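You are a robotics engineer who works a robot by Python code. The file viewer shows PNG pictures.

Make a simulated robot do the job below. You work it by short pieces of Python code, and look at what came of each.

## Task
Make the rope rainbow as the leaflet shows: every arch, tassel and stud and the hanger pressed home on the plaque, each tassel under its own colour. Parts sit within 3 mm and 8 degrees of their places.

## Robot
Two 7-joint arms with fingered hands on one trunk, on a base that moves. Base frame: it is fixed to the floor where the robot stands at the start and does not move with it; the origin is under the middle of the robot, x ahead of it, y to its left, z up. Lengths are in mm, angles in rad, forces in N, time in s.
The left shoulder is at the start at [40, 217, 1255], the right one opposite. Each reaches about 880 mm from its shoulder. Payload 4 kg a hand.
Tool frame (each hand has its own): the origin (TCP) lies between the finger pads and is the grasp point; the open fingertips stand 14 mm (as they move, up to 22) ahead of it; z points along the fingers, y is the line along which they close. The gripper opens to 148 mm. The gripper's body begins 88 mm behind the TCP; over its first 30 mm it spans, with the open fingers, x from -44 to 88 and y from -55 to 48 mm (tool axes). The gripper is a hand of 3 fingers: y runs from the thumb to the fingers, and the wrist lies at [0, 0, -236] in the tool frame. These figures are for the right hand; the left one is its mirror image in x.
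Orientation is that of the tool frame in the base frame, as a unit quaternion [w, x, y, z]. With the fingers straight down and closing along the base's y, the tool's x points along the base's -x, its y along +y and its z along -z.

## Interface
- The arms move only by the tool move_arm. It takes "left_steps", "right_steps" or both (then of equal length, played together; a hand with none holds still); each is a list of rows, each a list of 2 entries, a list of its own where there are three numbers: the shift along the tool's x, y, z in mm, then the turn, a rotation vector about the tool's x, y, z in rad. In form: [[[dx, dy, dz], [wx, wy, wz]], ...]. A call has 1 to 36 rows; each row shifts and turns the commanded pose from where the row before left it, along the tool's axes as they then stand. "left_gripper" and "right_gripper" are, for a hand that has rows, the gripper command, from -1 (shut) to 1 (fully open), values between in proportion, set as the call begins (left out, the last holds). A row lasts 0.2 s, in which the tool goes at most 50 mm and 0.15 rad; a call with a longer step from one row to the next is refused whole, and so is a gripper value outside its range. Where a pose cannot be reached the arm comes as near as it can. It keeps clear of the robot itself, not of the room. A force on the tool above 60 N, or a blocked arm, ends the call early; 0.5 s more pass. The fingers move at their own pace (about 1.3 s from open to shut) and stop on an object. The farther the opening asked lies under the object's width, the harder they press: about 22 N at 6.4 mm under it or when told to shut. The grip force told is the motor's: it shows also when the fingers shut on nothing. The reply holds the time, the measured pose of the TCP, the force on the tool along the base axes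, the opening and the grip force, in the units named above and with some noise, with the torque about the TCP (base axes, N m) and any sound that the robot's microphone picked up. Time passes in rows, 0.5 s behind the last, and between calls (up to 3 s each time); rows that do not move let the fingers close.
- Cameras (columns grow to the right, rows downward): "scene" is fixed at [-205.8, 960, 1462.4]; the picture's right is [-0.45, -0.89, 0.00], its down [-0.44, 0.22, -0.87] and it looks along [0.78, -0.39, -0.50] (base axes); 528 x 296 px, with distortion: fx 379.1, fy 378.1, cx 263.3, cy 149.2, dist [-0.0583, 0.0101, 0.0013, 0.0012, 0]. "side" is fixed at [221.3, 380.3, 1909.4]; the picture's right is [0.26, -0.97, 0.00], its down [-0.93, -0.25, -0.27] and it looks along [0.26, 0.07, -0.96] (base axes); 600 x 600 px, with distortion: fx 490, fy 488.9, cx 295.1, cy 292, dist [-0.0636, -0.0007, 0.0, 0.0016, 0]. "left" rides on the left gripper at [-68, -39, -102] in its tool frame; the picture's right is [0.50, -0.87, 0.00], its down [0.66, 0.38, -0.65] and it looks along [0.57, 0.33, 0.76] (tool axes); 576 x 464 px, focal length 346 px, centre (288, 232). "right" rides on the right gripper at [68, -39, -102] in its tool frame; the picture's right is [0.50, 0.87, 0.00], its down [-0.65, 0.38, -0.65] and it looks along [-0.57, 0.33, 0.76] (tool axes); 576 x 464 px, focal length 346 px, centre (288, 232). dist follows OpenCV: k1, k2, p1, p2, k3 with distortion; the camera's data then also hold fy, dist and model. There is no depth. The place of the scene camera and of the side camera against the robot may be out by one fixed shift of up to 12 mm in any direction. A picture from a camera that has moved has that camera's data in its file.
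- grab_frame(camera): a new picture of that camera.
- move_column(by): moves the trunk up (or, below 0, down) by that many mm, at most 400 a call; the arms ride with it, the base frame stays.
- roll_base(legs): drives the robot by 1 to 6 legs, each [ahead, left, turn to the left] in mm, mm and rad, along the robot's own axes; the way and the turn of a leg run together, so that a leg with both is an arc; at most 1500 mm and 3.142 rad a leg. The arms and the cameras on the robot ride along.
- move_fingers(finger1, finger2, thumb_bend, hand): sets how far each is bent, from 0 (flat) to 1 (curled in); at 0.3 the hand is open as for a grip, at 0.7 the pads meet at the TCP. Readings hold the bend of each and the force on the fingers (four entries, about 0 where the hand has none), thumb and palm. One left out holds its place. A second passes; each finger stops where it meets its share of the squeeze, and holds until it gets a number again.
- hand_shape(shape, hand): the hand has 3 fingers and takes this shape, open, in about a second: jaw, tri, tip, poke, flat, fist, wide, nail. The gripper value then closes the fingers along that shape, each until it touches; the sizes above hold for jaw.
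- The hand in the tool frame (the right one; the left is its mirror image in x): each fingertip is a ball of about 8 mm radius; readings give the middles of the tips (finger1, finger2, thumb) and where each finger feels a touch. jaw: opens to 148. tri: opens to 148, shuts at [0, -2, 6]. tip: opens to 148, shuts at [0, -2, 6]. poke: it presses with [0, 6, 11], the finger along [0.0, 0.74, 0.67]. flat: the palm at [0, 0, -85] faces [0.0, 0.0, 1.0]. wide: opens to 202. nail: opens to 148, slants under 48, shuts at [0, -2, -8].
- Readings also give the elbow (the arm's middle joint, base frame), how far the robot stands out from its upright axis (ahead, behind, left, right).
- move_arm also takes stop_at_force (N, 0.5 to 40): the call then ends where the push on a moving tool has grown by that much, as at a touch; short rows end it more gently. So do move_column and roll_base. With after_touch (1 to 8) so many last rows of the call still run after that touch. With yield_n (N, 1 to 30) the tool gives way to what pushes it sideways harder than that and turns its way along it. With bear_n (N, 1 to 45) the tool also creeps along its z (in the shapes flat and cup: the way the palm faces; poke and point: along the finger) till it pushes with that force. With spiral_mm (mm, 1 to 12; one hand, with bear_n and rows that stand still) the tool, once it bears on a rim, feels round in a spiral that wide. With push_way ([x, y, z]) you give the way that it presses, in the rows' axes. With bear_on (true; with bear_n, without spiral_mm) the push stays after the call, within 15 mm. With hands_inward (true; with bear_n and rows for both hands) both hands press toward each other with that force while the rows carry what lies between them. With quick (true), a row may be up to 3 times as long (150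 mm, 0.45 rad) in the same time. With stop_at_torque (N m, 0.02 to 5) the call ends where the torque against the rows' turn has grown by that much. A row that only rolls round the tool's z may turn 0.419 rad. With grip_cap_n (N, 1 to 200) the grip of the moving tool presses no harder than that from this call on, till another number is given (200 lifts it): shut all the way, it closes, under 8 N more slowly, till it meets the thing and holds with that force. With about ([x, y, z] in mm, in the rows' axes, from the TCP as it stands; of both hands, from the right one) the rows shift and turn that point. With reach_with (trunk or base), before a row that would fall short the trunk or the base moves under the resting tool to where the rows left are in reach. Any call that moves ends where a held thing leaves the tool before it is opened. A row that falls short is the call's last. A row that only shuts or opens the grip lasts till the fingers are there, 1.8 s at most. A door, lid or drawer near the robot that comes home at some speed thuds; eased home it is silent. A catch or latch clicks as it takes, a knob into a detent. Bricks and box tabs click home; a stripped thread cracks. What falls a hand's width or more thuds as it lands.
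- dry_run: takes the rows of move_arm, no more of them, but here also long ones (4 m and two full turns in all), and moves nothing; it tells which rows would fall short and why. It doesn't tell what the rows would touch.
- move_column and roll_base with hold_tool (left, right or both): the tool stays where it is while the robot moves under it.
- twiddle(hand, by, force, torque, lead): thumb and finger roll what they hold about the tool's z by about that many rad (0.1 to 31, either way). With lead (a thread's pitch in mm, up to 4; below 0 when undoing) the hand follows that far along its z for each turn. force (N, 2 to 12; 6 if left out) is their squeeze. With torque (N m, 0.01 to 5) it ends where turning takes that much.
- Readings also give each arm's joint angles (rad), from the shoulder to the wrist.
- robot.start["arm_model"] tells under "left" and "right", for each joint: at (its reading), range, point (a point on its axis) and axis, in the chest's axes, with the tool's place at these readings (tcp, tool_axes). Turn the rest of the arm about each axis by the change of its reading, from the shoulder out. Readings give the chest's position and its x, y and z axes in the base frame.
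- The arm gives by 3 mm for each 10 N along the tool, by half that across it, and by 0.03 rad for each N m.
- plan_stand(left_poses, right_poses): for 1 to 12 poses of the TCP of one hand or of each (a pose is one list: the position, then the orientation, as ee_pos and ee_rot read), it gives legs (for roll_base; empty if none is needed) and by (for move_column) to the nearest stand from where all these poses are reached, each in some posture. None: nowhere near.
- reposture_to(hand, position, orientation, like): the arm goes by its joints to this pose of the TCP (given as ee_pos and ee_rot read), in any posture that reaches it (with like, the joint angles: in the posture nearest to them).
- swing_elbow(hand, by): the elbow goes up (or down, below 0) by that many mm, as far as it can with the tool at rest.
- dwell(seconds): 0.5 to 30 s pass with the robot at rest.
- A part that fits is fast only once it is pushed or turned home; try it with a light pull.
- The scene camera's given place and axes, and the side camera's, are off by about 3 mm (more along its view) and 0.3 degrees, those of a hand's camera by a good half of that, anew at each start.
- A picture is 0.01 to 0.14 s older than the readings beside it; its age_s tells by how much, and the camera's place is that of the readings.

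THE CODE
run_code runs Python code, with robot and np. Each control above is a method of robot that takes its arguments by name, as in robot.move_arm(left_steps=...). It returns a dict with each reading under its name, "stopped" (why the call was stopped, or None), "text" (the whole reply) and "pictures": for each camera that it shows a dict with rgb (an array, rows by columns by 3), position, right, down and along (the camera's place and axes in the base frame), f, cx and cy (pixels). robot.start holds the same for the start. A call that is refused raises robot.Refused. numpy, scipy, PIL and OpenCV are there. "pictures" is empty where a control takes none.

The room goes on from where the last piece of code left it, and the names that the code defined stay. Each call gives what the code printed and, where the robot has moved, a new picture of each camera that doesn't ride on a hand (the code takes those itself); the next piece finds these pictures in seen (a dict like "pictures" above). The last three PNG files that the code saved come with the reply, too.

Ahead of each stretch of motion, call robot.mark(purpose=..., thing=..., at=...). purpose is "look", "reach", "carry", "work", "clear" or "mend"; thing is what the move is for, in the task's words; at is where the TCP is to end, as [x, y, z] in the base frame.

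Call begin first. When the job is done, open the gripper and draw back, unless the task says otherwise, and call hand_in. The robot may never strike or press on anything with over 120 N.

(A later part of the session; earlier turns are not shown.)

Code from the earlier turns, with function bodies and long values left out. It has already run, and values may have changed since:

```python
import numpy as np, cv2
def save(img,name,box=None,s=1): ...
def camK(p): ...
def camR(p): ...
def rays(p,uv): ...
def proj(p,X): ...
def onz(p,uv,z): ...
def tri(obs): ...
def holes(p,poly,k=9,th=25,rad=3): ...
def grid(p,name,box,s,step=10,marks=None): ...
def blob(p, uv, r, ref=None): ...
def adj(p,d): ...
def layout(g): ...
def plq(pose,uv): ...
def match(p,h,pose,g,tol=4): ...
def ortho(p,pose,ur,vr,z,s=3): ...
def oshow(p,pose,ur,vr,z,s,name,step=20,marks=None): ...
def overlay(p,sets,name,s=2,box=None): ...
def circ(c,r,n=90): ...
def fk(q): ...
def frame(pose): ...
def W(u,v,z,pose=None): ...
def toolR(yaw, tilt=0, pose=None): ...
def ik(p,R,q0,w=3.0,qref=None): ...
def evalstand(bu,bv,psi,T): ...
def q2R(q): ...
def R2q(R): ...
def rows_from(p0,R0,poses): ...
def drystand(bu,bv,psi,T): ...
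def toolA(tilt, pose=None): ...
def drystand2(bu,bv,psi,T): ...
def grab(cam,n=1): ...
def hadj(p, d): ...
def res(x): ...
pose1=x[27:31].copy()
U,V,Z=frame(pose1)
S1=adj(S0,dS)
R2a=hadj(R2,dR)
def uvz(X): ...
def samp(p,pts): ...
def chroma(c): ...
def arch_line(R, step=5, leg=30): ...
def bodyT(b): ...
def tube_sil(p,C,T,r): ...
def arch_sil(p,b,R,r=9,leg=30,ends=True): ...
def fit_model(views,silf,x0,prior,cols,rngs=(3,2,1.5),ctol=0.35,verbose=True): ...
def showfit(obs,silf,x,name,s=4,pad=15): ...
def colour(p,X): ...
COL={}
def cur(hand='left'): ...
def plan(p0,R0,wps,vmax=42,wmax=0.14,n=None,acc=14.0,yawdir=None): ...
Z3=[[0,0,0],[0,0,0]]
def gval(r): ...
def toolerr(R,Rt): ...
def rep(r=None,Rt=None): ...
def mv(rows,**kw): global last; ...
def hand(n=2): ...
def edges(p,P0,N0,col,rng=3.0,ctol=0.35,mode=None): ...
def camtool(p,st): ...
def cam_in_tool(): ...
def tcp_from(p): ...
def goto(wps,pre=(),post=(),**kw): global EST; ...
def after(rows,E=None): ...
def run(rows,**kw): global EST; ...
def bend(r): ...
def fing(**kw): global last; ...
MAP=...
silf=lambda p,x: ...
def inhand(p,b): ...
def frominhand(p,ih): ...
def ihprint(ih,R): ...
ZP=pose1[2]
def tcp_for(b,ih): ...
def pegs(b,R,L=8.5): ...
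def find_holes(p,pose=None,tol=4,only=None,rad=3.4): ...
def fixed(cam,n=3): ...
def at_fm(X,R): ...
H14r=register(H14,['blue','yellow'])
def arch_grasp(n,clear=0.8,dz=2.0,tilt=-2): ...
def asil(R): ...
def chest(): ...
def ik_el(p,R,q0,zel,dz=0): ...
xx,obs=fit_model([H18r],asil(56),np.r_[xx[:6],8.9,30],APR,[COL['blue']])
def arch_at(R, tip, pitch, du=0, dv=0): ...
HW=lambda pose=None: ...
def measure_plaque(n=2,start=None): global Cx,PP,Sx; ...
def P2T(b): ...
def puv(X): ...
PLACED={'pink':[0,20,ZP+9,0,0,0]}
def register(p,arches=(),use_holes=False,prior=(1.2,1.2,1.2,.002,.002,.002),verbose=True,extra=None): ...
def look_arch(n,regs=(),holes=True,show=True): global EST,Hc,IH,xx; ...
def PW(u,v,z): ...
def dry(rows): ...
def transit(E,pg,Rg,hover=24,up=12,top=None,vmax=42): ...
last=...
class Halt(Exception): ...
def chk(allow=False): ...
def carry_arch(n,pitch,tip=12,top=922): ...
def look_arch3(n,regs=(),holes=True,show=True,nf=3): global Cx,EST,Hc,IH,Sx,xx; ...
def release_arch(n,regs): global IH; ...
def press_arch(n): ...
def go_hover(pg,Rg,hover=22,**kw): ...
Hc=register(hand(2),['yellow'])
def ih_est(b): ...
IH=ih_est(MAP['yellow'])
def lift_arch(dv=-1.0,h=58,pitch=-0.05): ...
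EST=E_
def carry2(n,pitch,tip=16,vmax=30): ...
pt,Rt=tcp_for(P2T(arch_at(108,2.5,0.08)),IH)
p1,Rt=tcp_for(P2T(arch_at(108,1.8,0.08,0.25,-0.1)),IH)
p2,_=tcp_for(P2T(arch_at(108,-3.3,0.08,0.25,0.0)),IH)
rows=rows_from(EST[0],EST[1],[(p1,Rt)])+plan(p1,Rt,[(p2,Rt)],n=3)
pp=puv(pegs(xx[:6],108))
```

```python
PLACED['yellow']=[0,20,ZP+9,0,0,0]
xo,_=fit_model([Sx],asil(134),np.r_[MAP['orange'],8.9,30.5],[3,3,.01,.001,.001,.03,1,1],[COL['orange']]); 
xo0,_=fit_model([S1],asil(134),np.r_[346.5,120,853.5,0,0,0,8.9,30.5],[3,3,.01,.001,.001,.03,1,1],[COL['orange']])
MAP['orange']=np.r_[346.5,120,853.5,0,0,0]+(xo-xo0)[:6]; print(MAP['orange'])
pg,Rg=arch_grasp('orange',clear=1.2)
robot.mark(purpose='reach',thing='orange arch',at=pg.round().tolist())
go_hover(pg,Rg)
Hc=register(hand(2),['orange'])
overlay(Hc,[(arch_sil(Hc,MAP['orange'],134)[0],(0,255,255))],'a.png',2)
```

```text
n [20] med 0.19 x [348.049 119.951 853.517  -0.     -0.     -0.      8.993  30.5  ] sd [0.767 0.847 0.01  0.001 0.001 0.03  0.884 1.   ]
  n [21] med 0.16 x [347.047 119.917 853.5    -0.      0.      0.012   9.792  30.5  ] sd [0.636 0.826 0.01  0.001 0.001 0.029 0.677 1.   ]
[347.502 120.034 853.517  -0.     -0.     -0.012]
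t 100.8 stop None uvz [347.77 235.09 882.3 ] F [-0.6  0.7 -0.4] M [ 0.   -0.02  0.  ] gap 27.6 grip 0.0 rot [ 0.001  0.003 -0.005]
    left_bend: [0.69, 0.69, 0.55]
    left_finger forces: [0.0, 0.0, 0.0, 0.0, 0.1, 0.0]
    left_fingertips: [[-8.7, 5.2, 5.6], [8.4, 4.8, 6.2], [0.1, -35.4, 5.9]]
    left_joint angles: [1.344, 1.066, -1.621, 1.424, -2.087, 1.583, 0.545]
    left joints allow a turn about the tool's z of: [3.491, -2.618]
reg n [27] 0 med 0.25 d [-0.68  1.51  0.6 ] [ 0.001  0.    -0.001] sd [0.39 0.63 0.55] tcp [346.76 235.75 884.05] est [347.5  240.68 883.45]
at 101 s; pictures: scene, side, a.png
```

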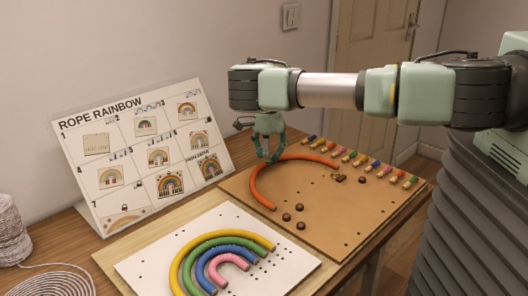

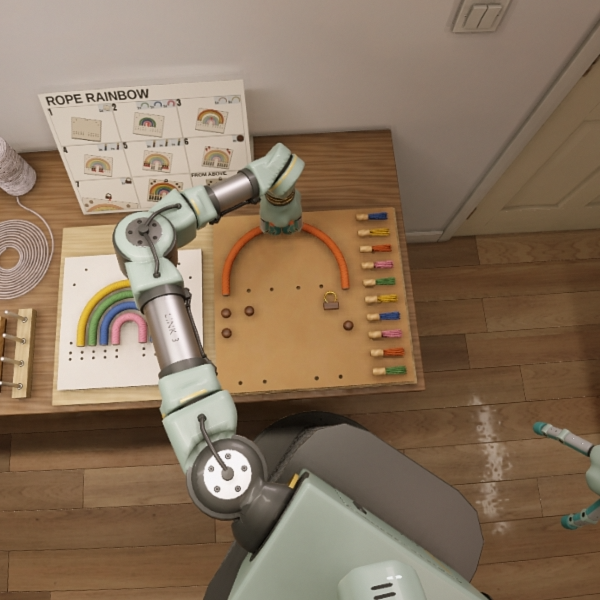

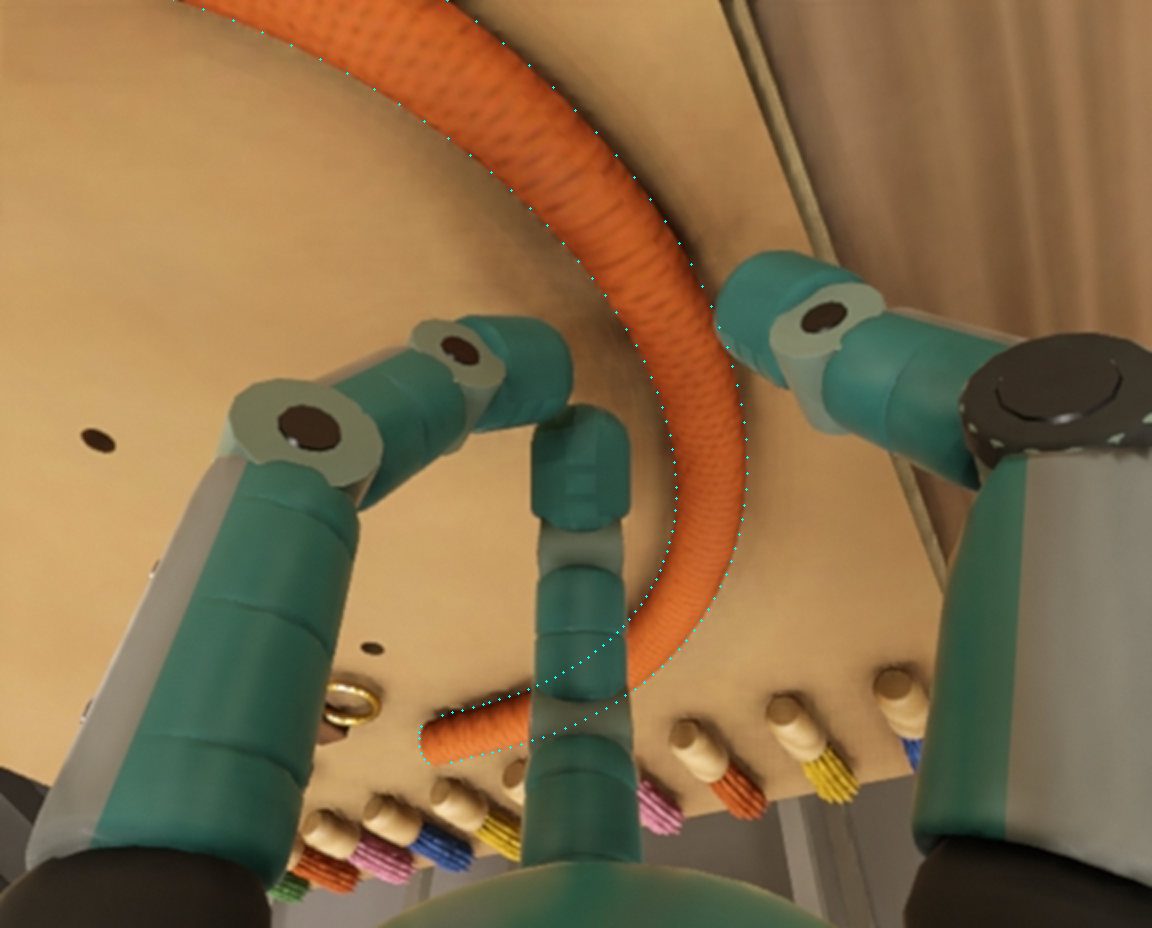

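```python
EST=list(tcp_from(Hc)); pg=pg+1.0*U
goto([(pg+[0,0,15],Rg),(pg,Rg)],vmax=8,stop_at_force=5); chk(); rep(Rt=Rg)
IH=ih_est(MAP['orange']); E_=list(EST); look_arch('orange',[],holes=False,show=False); EST=E_
```

```text
t 102.5 stop None uvz [351.25 243.41 859.8 ] F [-0.  -0.9  0. ] M [-0.03 -0.01  0.01] gap 27.0 grip 0.2 rot [-0.003 -0.009  0.001]
    left_bend: [0.69, 0.69, 0.55]
    left_finger forces: [0.0, 0.5, 0.1, 0.0, 0.0, 0.0]
    left_fingertips: [[-8.7, 5.2, 5.6], [8.4, 4.8, 6.2], [0.1, -35.4, 5.9]]
    left_touch: [-, [10.3, -1.9, 6.4], -]
    left_joint angles: [1.288, 1.035, -1.604, 1.358, -2.065, 1.52, 0.538]
    left joints allow a turn about the tool's z of: [3.491, -2.618]
reg n [] 0 med 0.0 d [0. 0. 0.] [0. 0. 0.] sd [1.2 1.2 1.2] tcp [350.81 240.74 859.96] est [348.5  240.68 861.45]
  n [23] med 0.21 x [349.868 119.149 851.454  -0.004  -0.005  -0.018   8.858  29.998] sd [2.478 1.287 2.676 0.008 0.021 0.01  0.17  0.2  ]
  in hand: apex [  1.36 -12.71   8.63] pegs [-135.65  138.03   30.61] [132.29 143.24  31.39]
  pegs [[215.94, 97.68, -14.81], [483.9, 93.11, -13.47]] apex [352.47 249.45   2.71]
at 102 s; pictures: scene, side
```

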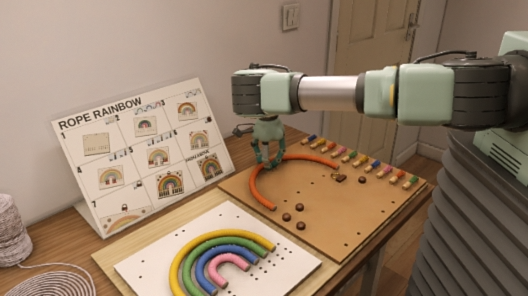

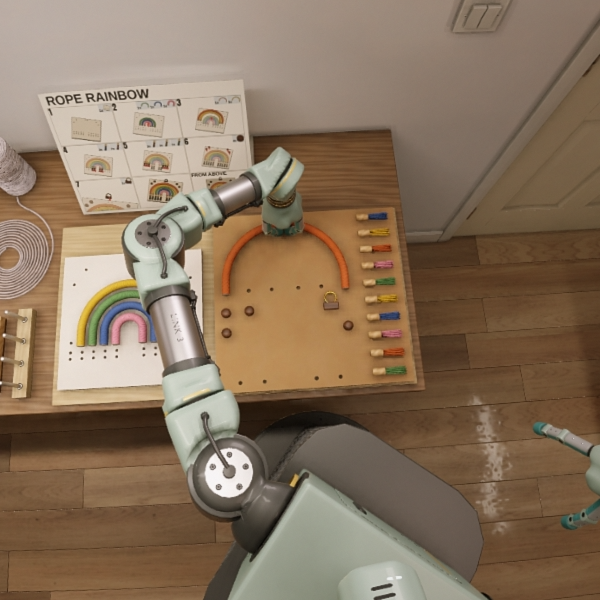

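```python
run([Z3]*3,left_gripper=-1,grip_cap_n=22); rep()
Fm=np.array(last['left_mean force'])@np.c_[U,V,Z]; print(Fm)
assert last['left_finger forces'][4]>12
robot.mark(purpose='carry',thing='orange arch',at=PW(0,144,890).round().tolist())
lift_arch(dv=float(np.clip(-0.8+0.5*Fm[1],-2,1.5)),h=60)
E_=list(EST); look_arch('orange',[],holes=False); EST=E_
```

```text
t 103.8 stop None uvz [351.87 241.5  858.8 ] F [0.2 0.5 0. ] M [-0.02  0.05 -0.04] gap 16.6 grip 22.1 
    left_mean force: [-0.36, -0.06, 0.54]
    left_bend: [0.71, 0.71, 0.59]
    left_finger forces: [0.0, 0.0, 0.1, 0.1, 19.0, 0.0]
    left_fingertips: [[-5.5, 1.1, 5.6], [4.7, 2.0, 6.2], [0.6, -27.0, 5.8]]
    left_touch: [-, -, [-0.1, -21.5, 4.7]]
    left_joint angles: [1.288, 1.035, -1.604, 1.356, -2.065, 1.518, 0.536]
    left joints allow a turn about the tool's z of: [3.491, -2.618]
[-0.06 -0.36  0.54]
t 105.8 stop None uvz [351.4  241.67 918.8 ] F [-0.1  0.3  0.4] M [ 0.04 -0.03 -0.03] gap 16.7 grip 22.0 
    left_bend: [0.71, 0.71, 0.59]
    left_finger forces: [0.0, 0.0, 0.0, 0.1, 20.1, 0.0]
    left_fingertips: [[-5.5, 1.1, 5.6], [4.7, 2.0, 6.2], [-0.5, -25.8, 5.0]]
    left_touch: [-, -, [-1.2, -22.6, 5.4]]
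    left_joint angles: [1.424, 1.054, -1.623, 1.368, -2.056, 1.703, 0.442]
    left joints allow a turn about the tool's z of: [3.491, -2.967]
reg n [] 0 med 0.0 d [0. 0. 0.] [0. 0. 0.] sd [1.2 1.2 1.2] tcp [350.9  242.19 918.79] est [348.5  239.7  921.45]
  n [48] med 0.25 x [348.794 121.6   915.948  -0.026   0.008   0.007   8.891  29.993] sd [0.29  0.173 0.635 0.002 0.004 0.002 0.054 0.2  ]
  in hand: apex [ -3.14 -13.83   5.25] pegs [-136.14  140.08   29.74] [131.84 137.88  32.49]
  pegs [[215.14, 96.41, 51.84], [483.12, 98.51, 49.76]] apex [348.03 251.87  64.25]
at 106 s; pictures: scene, side, a.png
```

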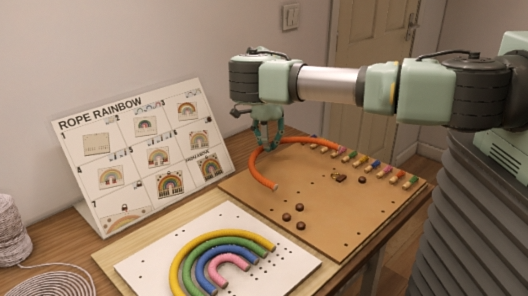

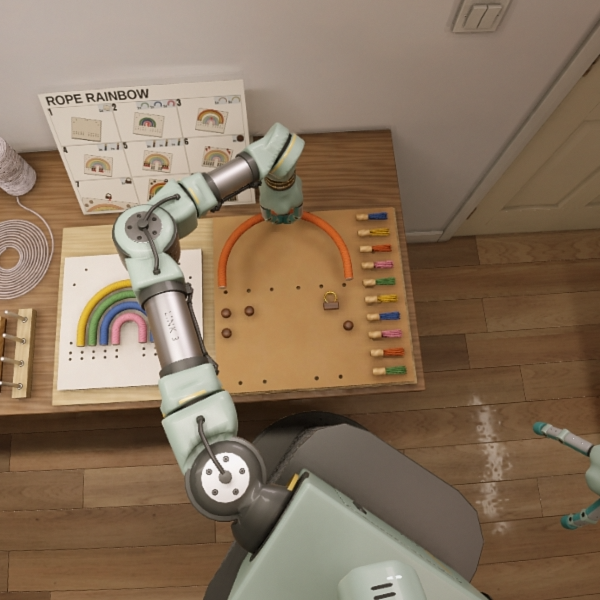

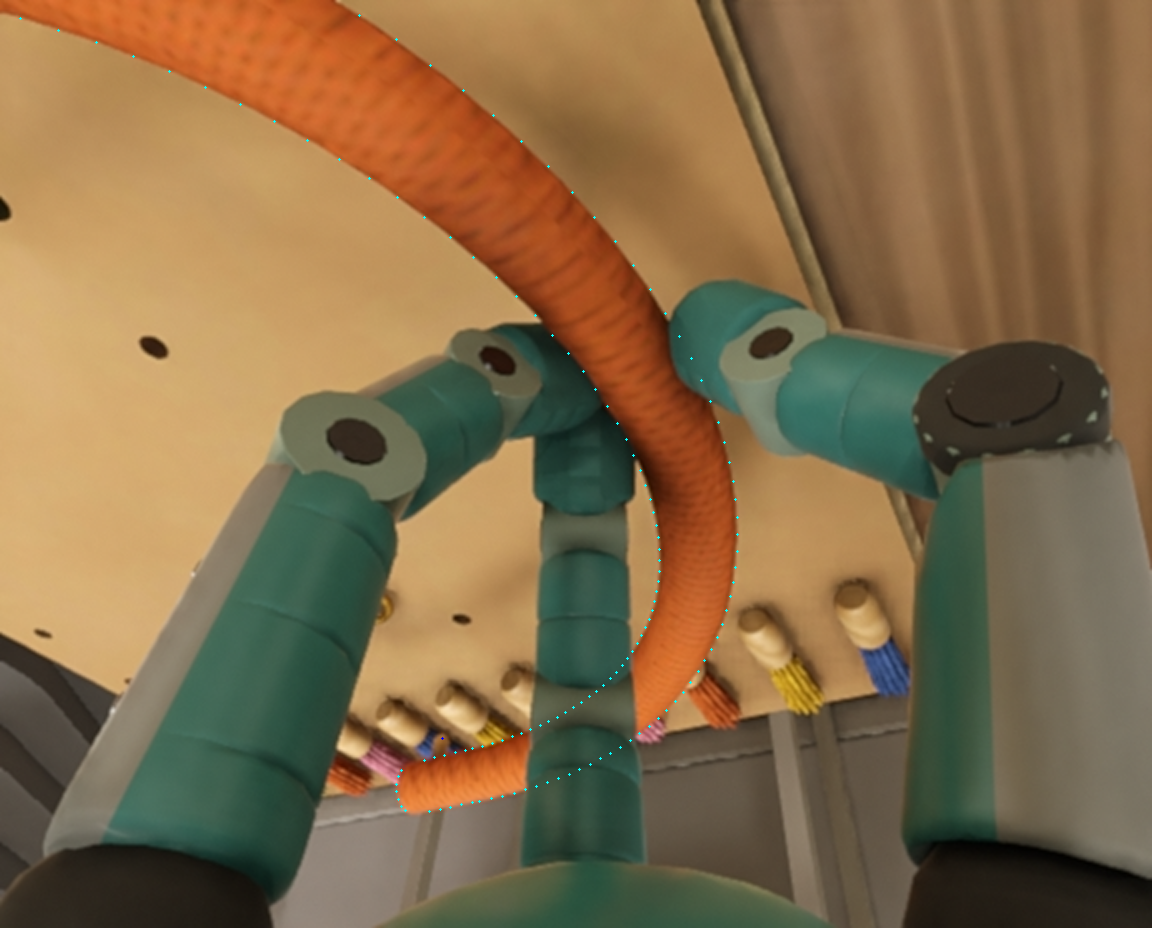

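```python
EST[0]=W(351.1,241.9,918.8)
carry2('orange',0.05,tip=18,vmax=28)
look_arch3('orange',['pink','blue','green','yellow'])
```

```text
[  2.673 142.93  896.698]
15 every row is in reach
t 109.2 stop None uvz [  1.61 142.56 895.7 ] F [-0.7 -1.4  0. ] M [ 0.03  0.01 -0.01] gap 16.6 grip 22.1 rot [-0.008 -0.003 -0.005]
    left_bend: [0.71, 0.71, 0.59]
    left_finger forces: [0.0, 0.0, 0.0, 0.1, 20.0, 0.1]
    left_fingertips: [[-5.5, 1.1, 5.6], [4.7, 2.0, 6.2], [-0.5, -25.8, 5.0]]
    left_touch: [-, -, [-1.6, -22.5, 4.3]]
    left_joint angles: [1.281, 1.834, -1.758, 1.599, -1.847, 1.3, 0.01]
    left joints allow a turn about the tool's z of: [2.967, -2.967]
plaque n [24, 11] rms 0.07 uv [-0.337  3.875] yaw -0.0005
reg n [34, 43, 82, 56] 4 med 0.3 d [ 2.34 -0.39  1.13] [-0.    -0.002 -0.003] sd [0.19 0.13 0.2 ] tcp [  3.33 142.01 896.13] est [  2.67 142.93 896.7 ]
  n [78] med 0.53 x [  0.226  21.991 884.122   0.05   -0.004   0.002   8.849  29.899] sd [0.3   0.095 0.719 0.003 0.003 0.003 0.039 0.1  ]
  n [78, 162, 70] [  0.376  21.838 883.598   0.052  -0.008   0.003   8.901  29.901   8.85   32.654   8.825  30.5  ]
  in hand: apex [ -3.69 -13.63   5.42] pegs [-135.09  141.44   31.23] [132.86 136.61  32.97]
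  hand only [[-133.33, -1.32, 16.98], [134.67, -0.63, 17.94]]
  pegs [[-133.08, -1.57, 15.84], [134.91, -0.63, 17.97]] apex [  0.18 151.78  42.37]
at 109 s; pictures: scene, side, a.png
```

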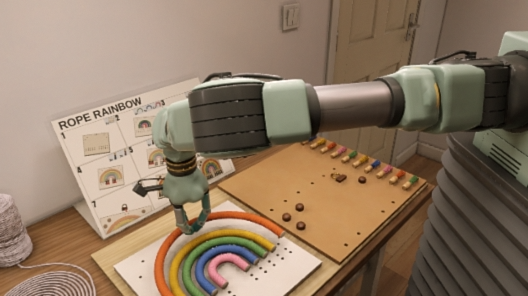

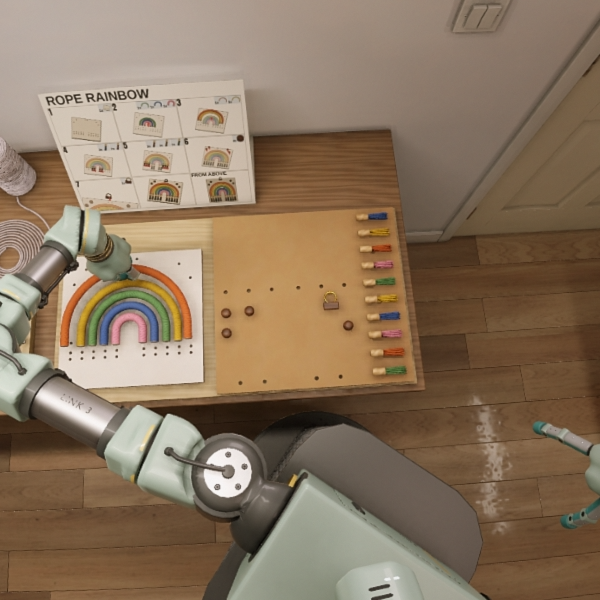

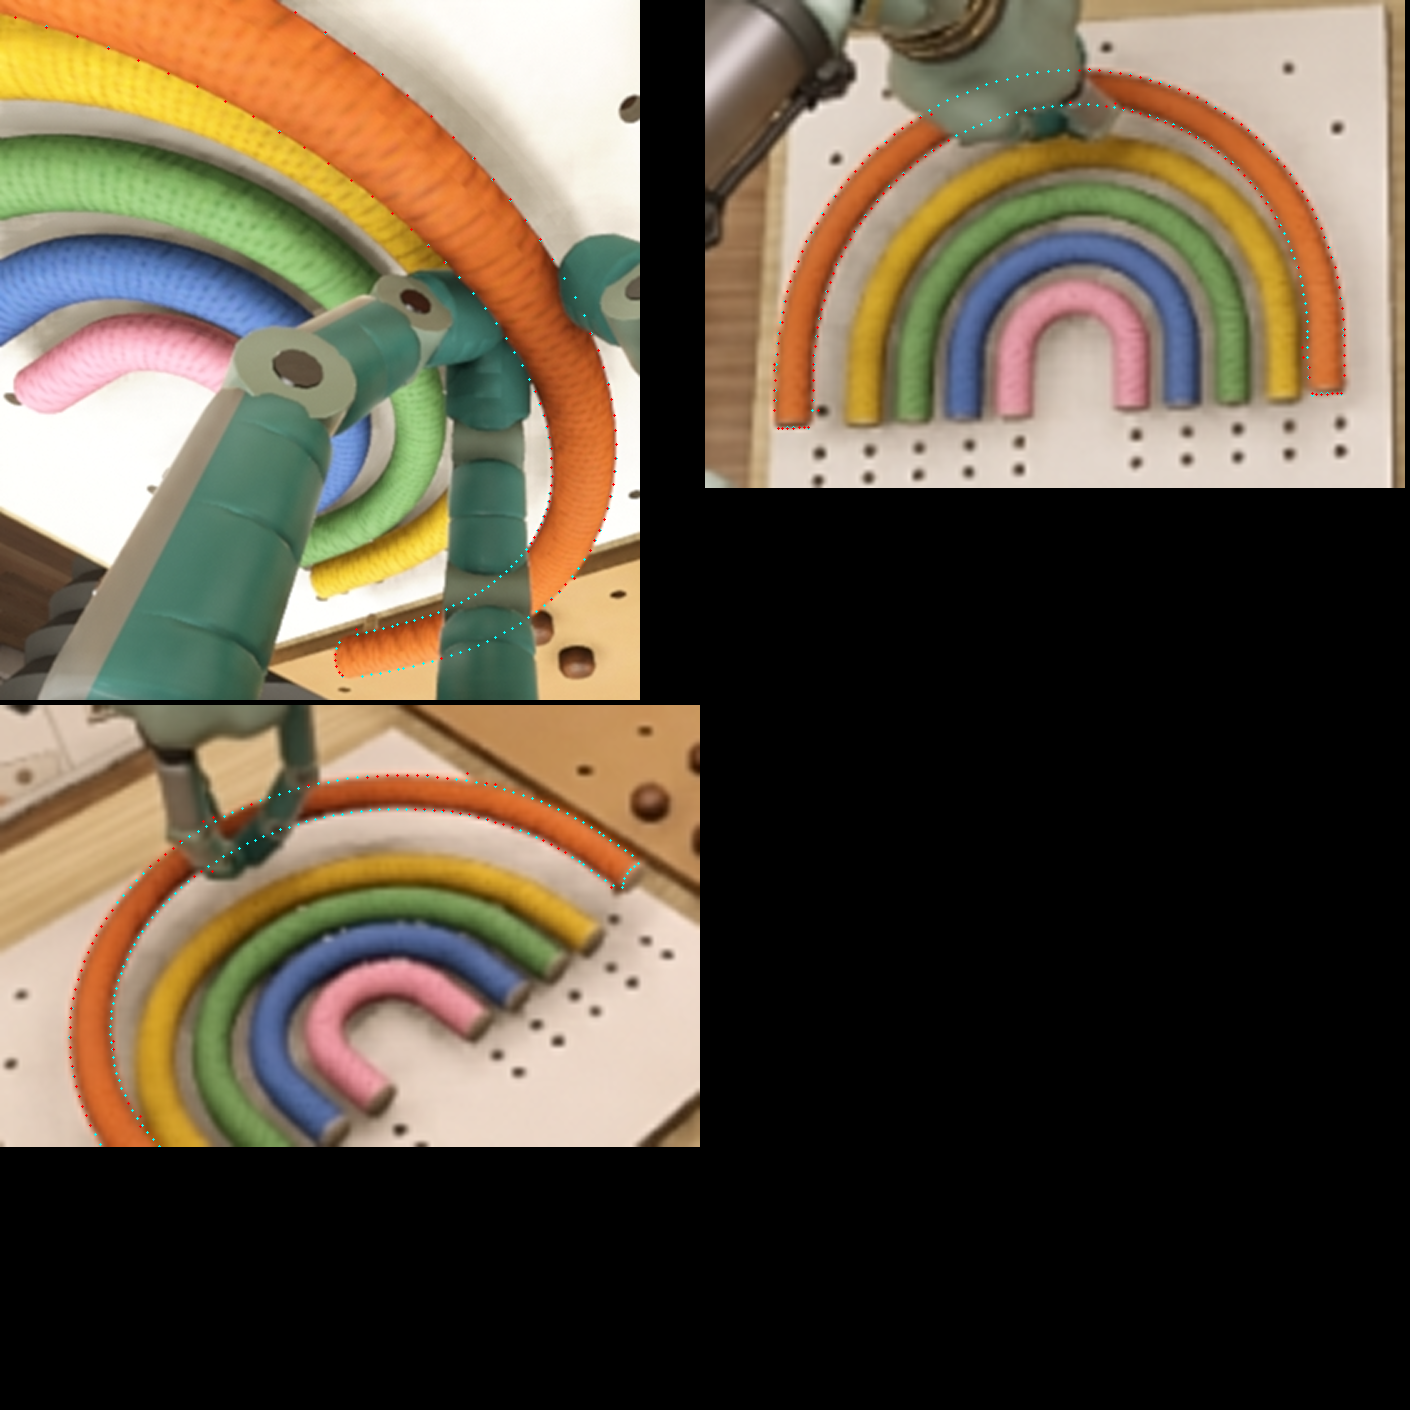

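```python
pt,Rt=tcp_for(P2T(arch_at(134,3.0,0.073,0.2,-0.2)),IH)
goto([(pt,Rt)],vmax=5,wmax=0.02); chk(); rep(Rt=Rt)
REG4=['pink','blue','green','yellow']
look_arch3('orange',REG4,show=False)
overlay(Hc,[(HW(),(255,0,0)),(pegs(xx[:6],134),(0,0,255))],'a.png',8,(160,310,300,420))
```

```text
t 110.3 stop None uvz [  1.49 143.13 884.8 ] F [-0.5 -0.5 -0.2] M [ 0.06 -0.04 -0.04] gap 16.6 grip 22.1 rot [-0.001  0.     0.008]
    left_bend: [0.71, 0.71, 0.59]
    left_finger forces: [0.0, 0.1, 0.0, 0.1, 19.9, 0.0]
    left_fingertips: [[-5.5, 1.1, 5.6], [4.7, 2.0, 6.2], [-0.5, -25.8, 5.0]]
    left_touch: [-, -, [-0.4, -22.6, 5.1]]
    left_joint angles: [1.283, 1.829, -1.794, 1.609, -1.847, 1.236, 0.054]
    left joints allow a turn about the tool's z of: [2.967, -2.967]
plaque n [23, 11] rms 0.08 uv [-0.343  3.89 ] yaw -0.0005
reg n [28, 40, 78, 50] 4 med 0.31 d [0.01 0.58 1.64] [ 0.    -0.001 -0.003] sd [0.19 0.11 0.19] tcp [  3.59 142.15 885.56] est [  3.35 142.22 885.13]
  n [91] med 0.58 x [  0.005  22.528 872.188   0.067   0.007   0.006   8.797  29.896] sd [0.35  0.101 0.638 0.002 0.003 0.002 0.041 0.1  ]
  n [92, 154, 60] [  0.614  22.256 870.466   0.073  -0.003   0.005   8.897  29.908   9.002  32.437   8.925  30.5  ]
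  in hand: apex [ -3.94 -13.62   5.42] pegs [-135.    141.71   31.41] [132.94 136.33  32.95]
  hand only [[-133.67, -0.97, 6.15], [134.32, 0.7, 4.26]]
  pegs [[-132.88, -1.05, 2.9], [135.12, 0.45, 3.85]] apex [  0.17 152.    32.1 ]
at 110 s; pictures: scene, side, a.png
```

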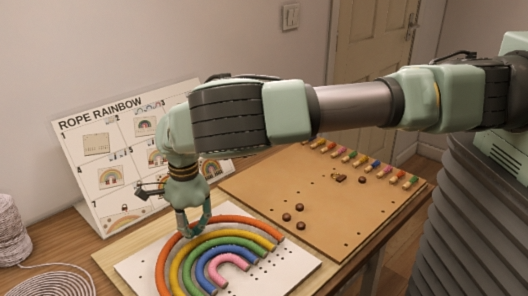

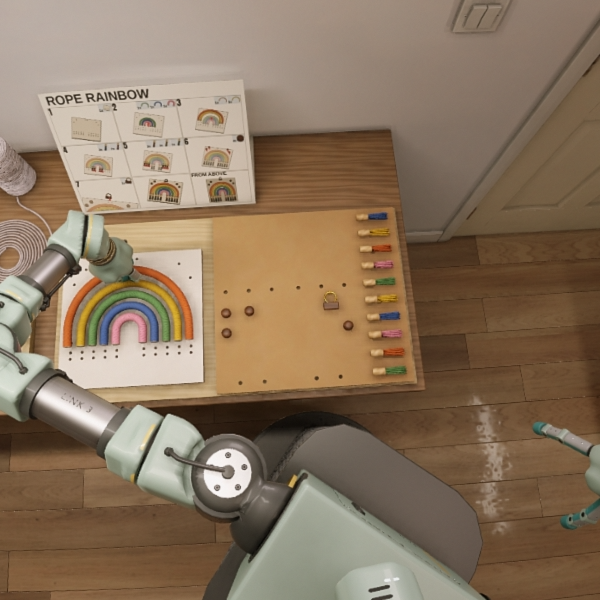

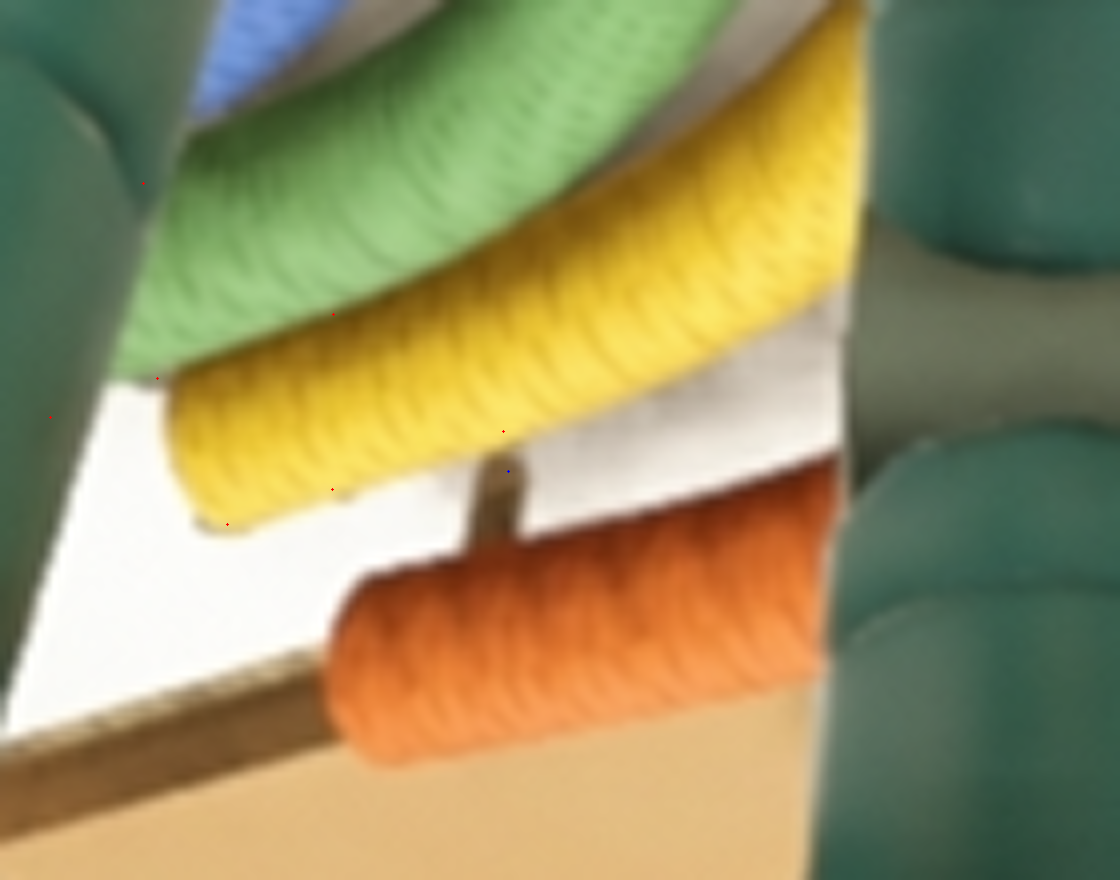

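```python
b=arch_at(134,2.2,0.073,0.25,0.0); b[5]=0.0012; p1,Rt=tcp_for(P2T(b),IH); p2=p1-[0,0,5.9]
rows=rows_from(EST[0],EST[1],[(p1,Rt)])+[Z3]+plan(p1,Rt,[(p2,Rt)],n=3)
run(rows,stop_at_force=3); rep(Rt=Rt)
look_arch3('orange',REG4,show=False)
overlay(Hc,[(HW(),(255,0,0)),(pegs(xx[:6],134),(0,0,255))],'a.png',8,(160,310,300,420))
```

```text
t 111.7 stop None uvz [  3.17 143.08 877.6 ] F [-0.3  0.3 -1.7] M [0.02 0.   0.01] gap 16.4 grip 21.9 rot [0.001 0.001 0.   ]
    left_bend: [0.71, 0.71, 0.59]
    left_finger forces: [0.0, 0.1, 0.1, 0.0, 19.7, 0.0]
    left_fingertips: [[-5.5, 1.1, 5.6], [4.7, 2.0, 6.2], [-0.5, -25.8, 5.0]]
    left_touch: [-, -, [-0.8, -21.6, 4.2]]
    left_joint angles: [1.278, 1.817, -1.815, 1.599, -1.838, 1.204, 0.059]
    left joints allow a turn about the tool's z of: [2.967, -2.967]
plaque n [23, 10] rms 0.07 uv [-0.331  3.876] yaw -0.0005
reg n [24, 37, 79, 61] 4 med 0.3 d [2.36 0.3  0.82] [ 0.001 -0.002 -0.003] sd [0.19 0.11 0.2 ] tcp [  3.26 143.   878.18] est [  3.47 142.44 878.43]
  n [98] med 0.46 x [ -0.272  23.134 865.46    0.056   0.011  -0.001   8.845  29.899] sd [0.271 0.085 0.554 0.002 0.003 0.002 0.033 0.1  ]
  n [98, 159, 56] [ -0.13   23.002 864.773   0.059   0.006  -0.001   8.889  29.892   9.042  33.408   9.076  30.5  ]
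  in hand: apex [ -3.61 -13.61   5.72] pegs [-134.49  142.35   28.59] [133.43 136.5   31.52]
  hand only [[-134.14, 0.26, 0.16], [133.84, 0.28, -2.77]]
  pegs [[-133.92, 0.18, -1.22], [134.07, 0.2, -2.88]] apex [  0.23 152.9   24.45]
at 112 s; pictures: scene, side, a.png
```

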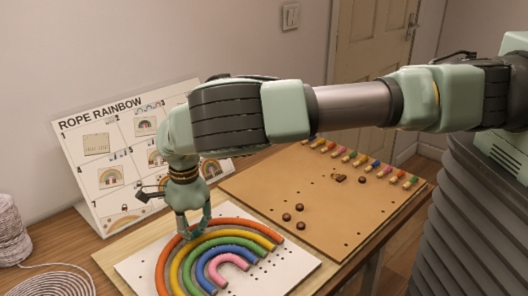

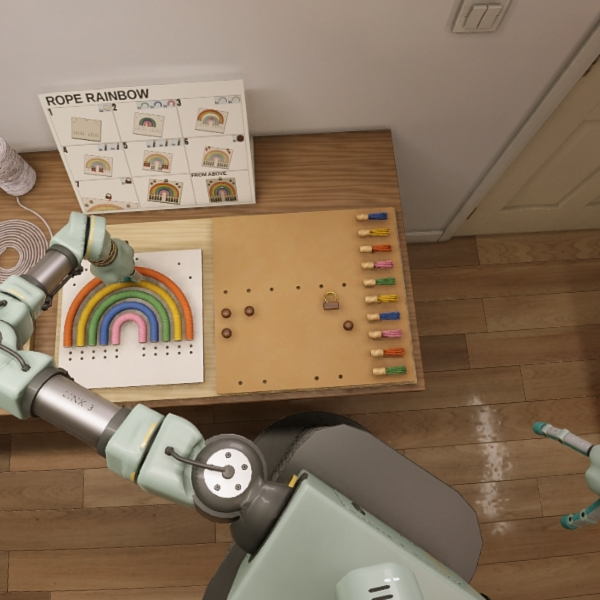

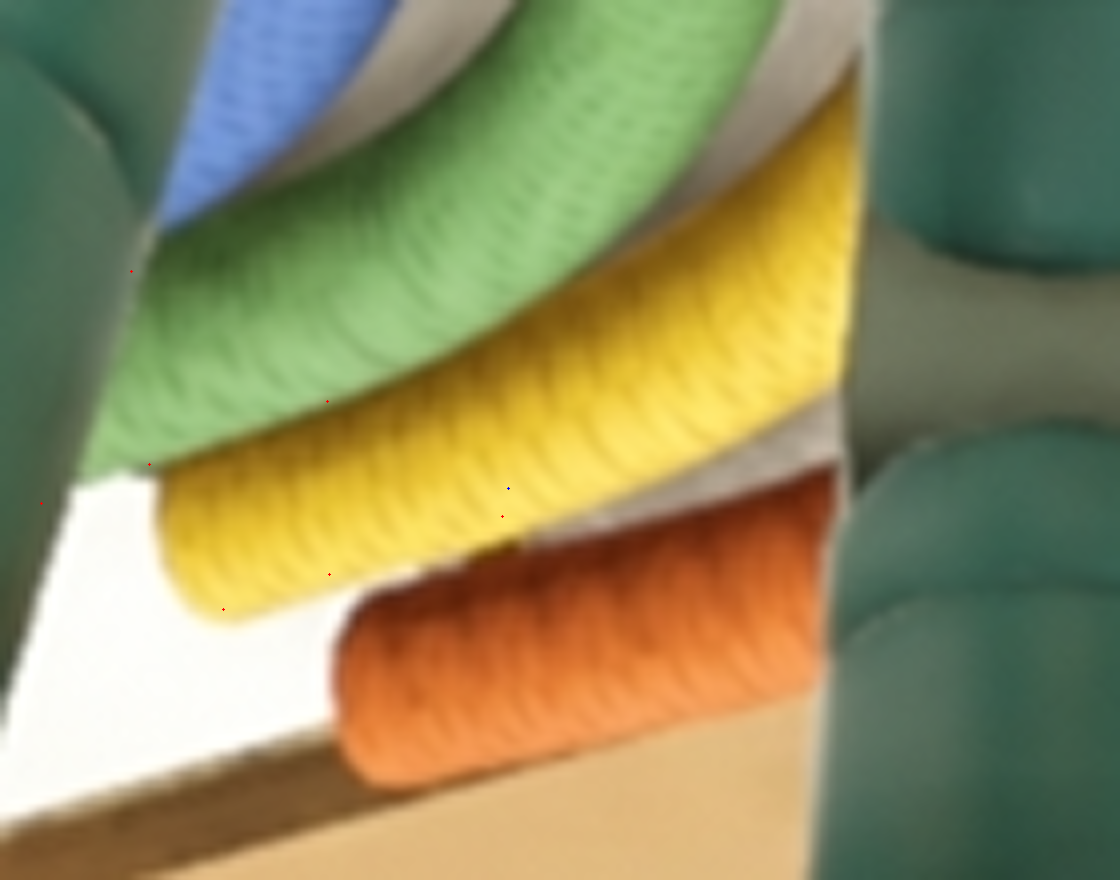

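```python
release_arch('orange',REG4)
pp=puv(pegs(xx[:6],134))
if np.all(pp[:,2]<-7) and np.all(np.abs(pp[:,1])<1.5): press_arch('orange')
```

```text
t 113.1 stop None uvz [  1.65 142.97 878.  ] F [-0.1  0.3  3.5] M [-0.01  0.01 -0.06] gap 25.8 grip 1.7 
    left_mean force: [0.0, -0.28, 0.77]
    left_bend: [0.69, 0.69, 0.55]
    left_finger forces: [2.7, 0.0, 0.0, 0.0, 0.0, 0.0]
    left_fingertips: [[-9.3, 4.7, 6.0], [9.1, 5.3, 6.3], [-0.2, -35.2, 5.0]]
    left_touch: [[-5.2, 8.6, 14.9], -, -]
    left_joint angles: [1.278, 1.819, -1.812, 1.599, -1.84, 1.208, 0.056]
plaque n [23, 12] rms 0.07 uv [-0.335  3.874] yaw -0.0006
reg n [21, 44, 79, 53] 3 med 0.28 d [ 1.76 -0.1   0.7 ] [ 0.    -0.001 -0.002] sd [0.19 0.12 0.2 ] tcp [  3.03 143.02 879.26] est [  3.26 143.   878.18]
  n [96] med 0.58 x [ -1.817  24.351 864.035  -0.04    0.022   0.015   8.704  29.901] sd [0.304 0.118 0.757 0.003 0.004 0.003 0.041 0.1  ]
  n [95, 163, 98] [ -0.517  23.779 856.725   0.001  -0.001  -0.001   8.852  29.877   9.038  33.751   8.868  30.5  ]
  in hand: apex [ -3.8  -14.33  22.61] pegs [-134.69  142.61   37.35] [133.26 137.15  38.32]
  hand only [[-135.5, -2.28, 2.14], [132.41, 1.86, -3.78]]
  pegs [[-134.19, -0.0, -9.06], [133.81, -0.15, -8.89]] apex [ -0.12 153.9    8.69]
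t 115.8 stop stopped in row 5 (left hand): the force on the tool changed by as much as was asked; the commanded pose now lies on the row's line, as far along as the tool got uvz [  0.74 163.47 879.  ] F [1.  0.6 4.7] M [-0.01 -0.05 -0.02] gap 27.1 grip 2.2 
    left_bend: [0.69, 0.69, 0.55]
    left_finger forces: [0.5, 3.7, 0.0, 0.1, 0.1, 0.0]
    left_fingertips: [[-9.3, 4.7, 6.0], [8.4, 6.2, 5.9], [0.0, -35.9, 5.8]]
    left_touch: [[-5.6, 8.0, 14.9], [4.8, 7.8, 14.8], -]
    left_joint angles: [1.269, 1.773, -1.791, 1.508, -1.805, 1.225, -0.002]
    left joints allow a turn about the tool's z of: [2.967, -2.967]
    heard: snap
    stopped in row 5 (left hand): the force on the tool changed by as much as was asked; the commanded pose now lies on the row's line, as far along as the tool got
at 116 s; pictures: scene, side
```

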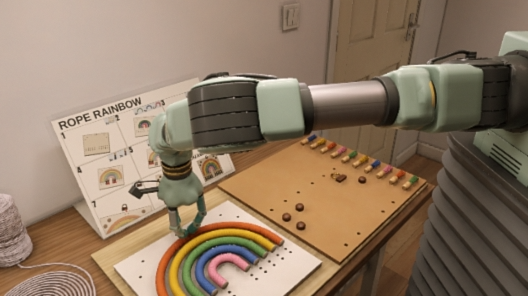

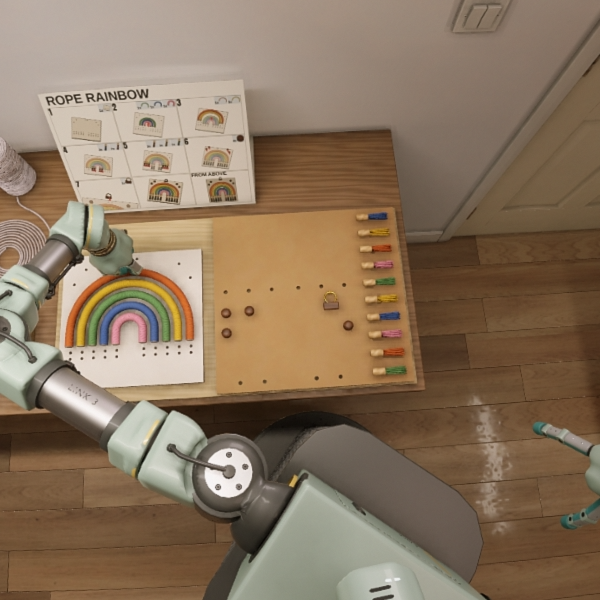

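```python
PLACED['orange']=[0,20,ZP+9,0,0,0]
grid(R2a,'a.png',(275,10,385,140),10)
grid(H14r,'b.png',(320,315,480,420),8)
oshow(R2a,pose1,(500,620),(-125,45),853,7,'c.png',10);
```

```text
at 116 s; pictures: a.png, b.png, c.png
```

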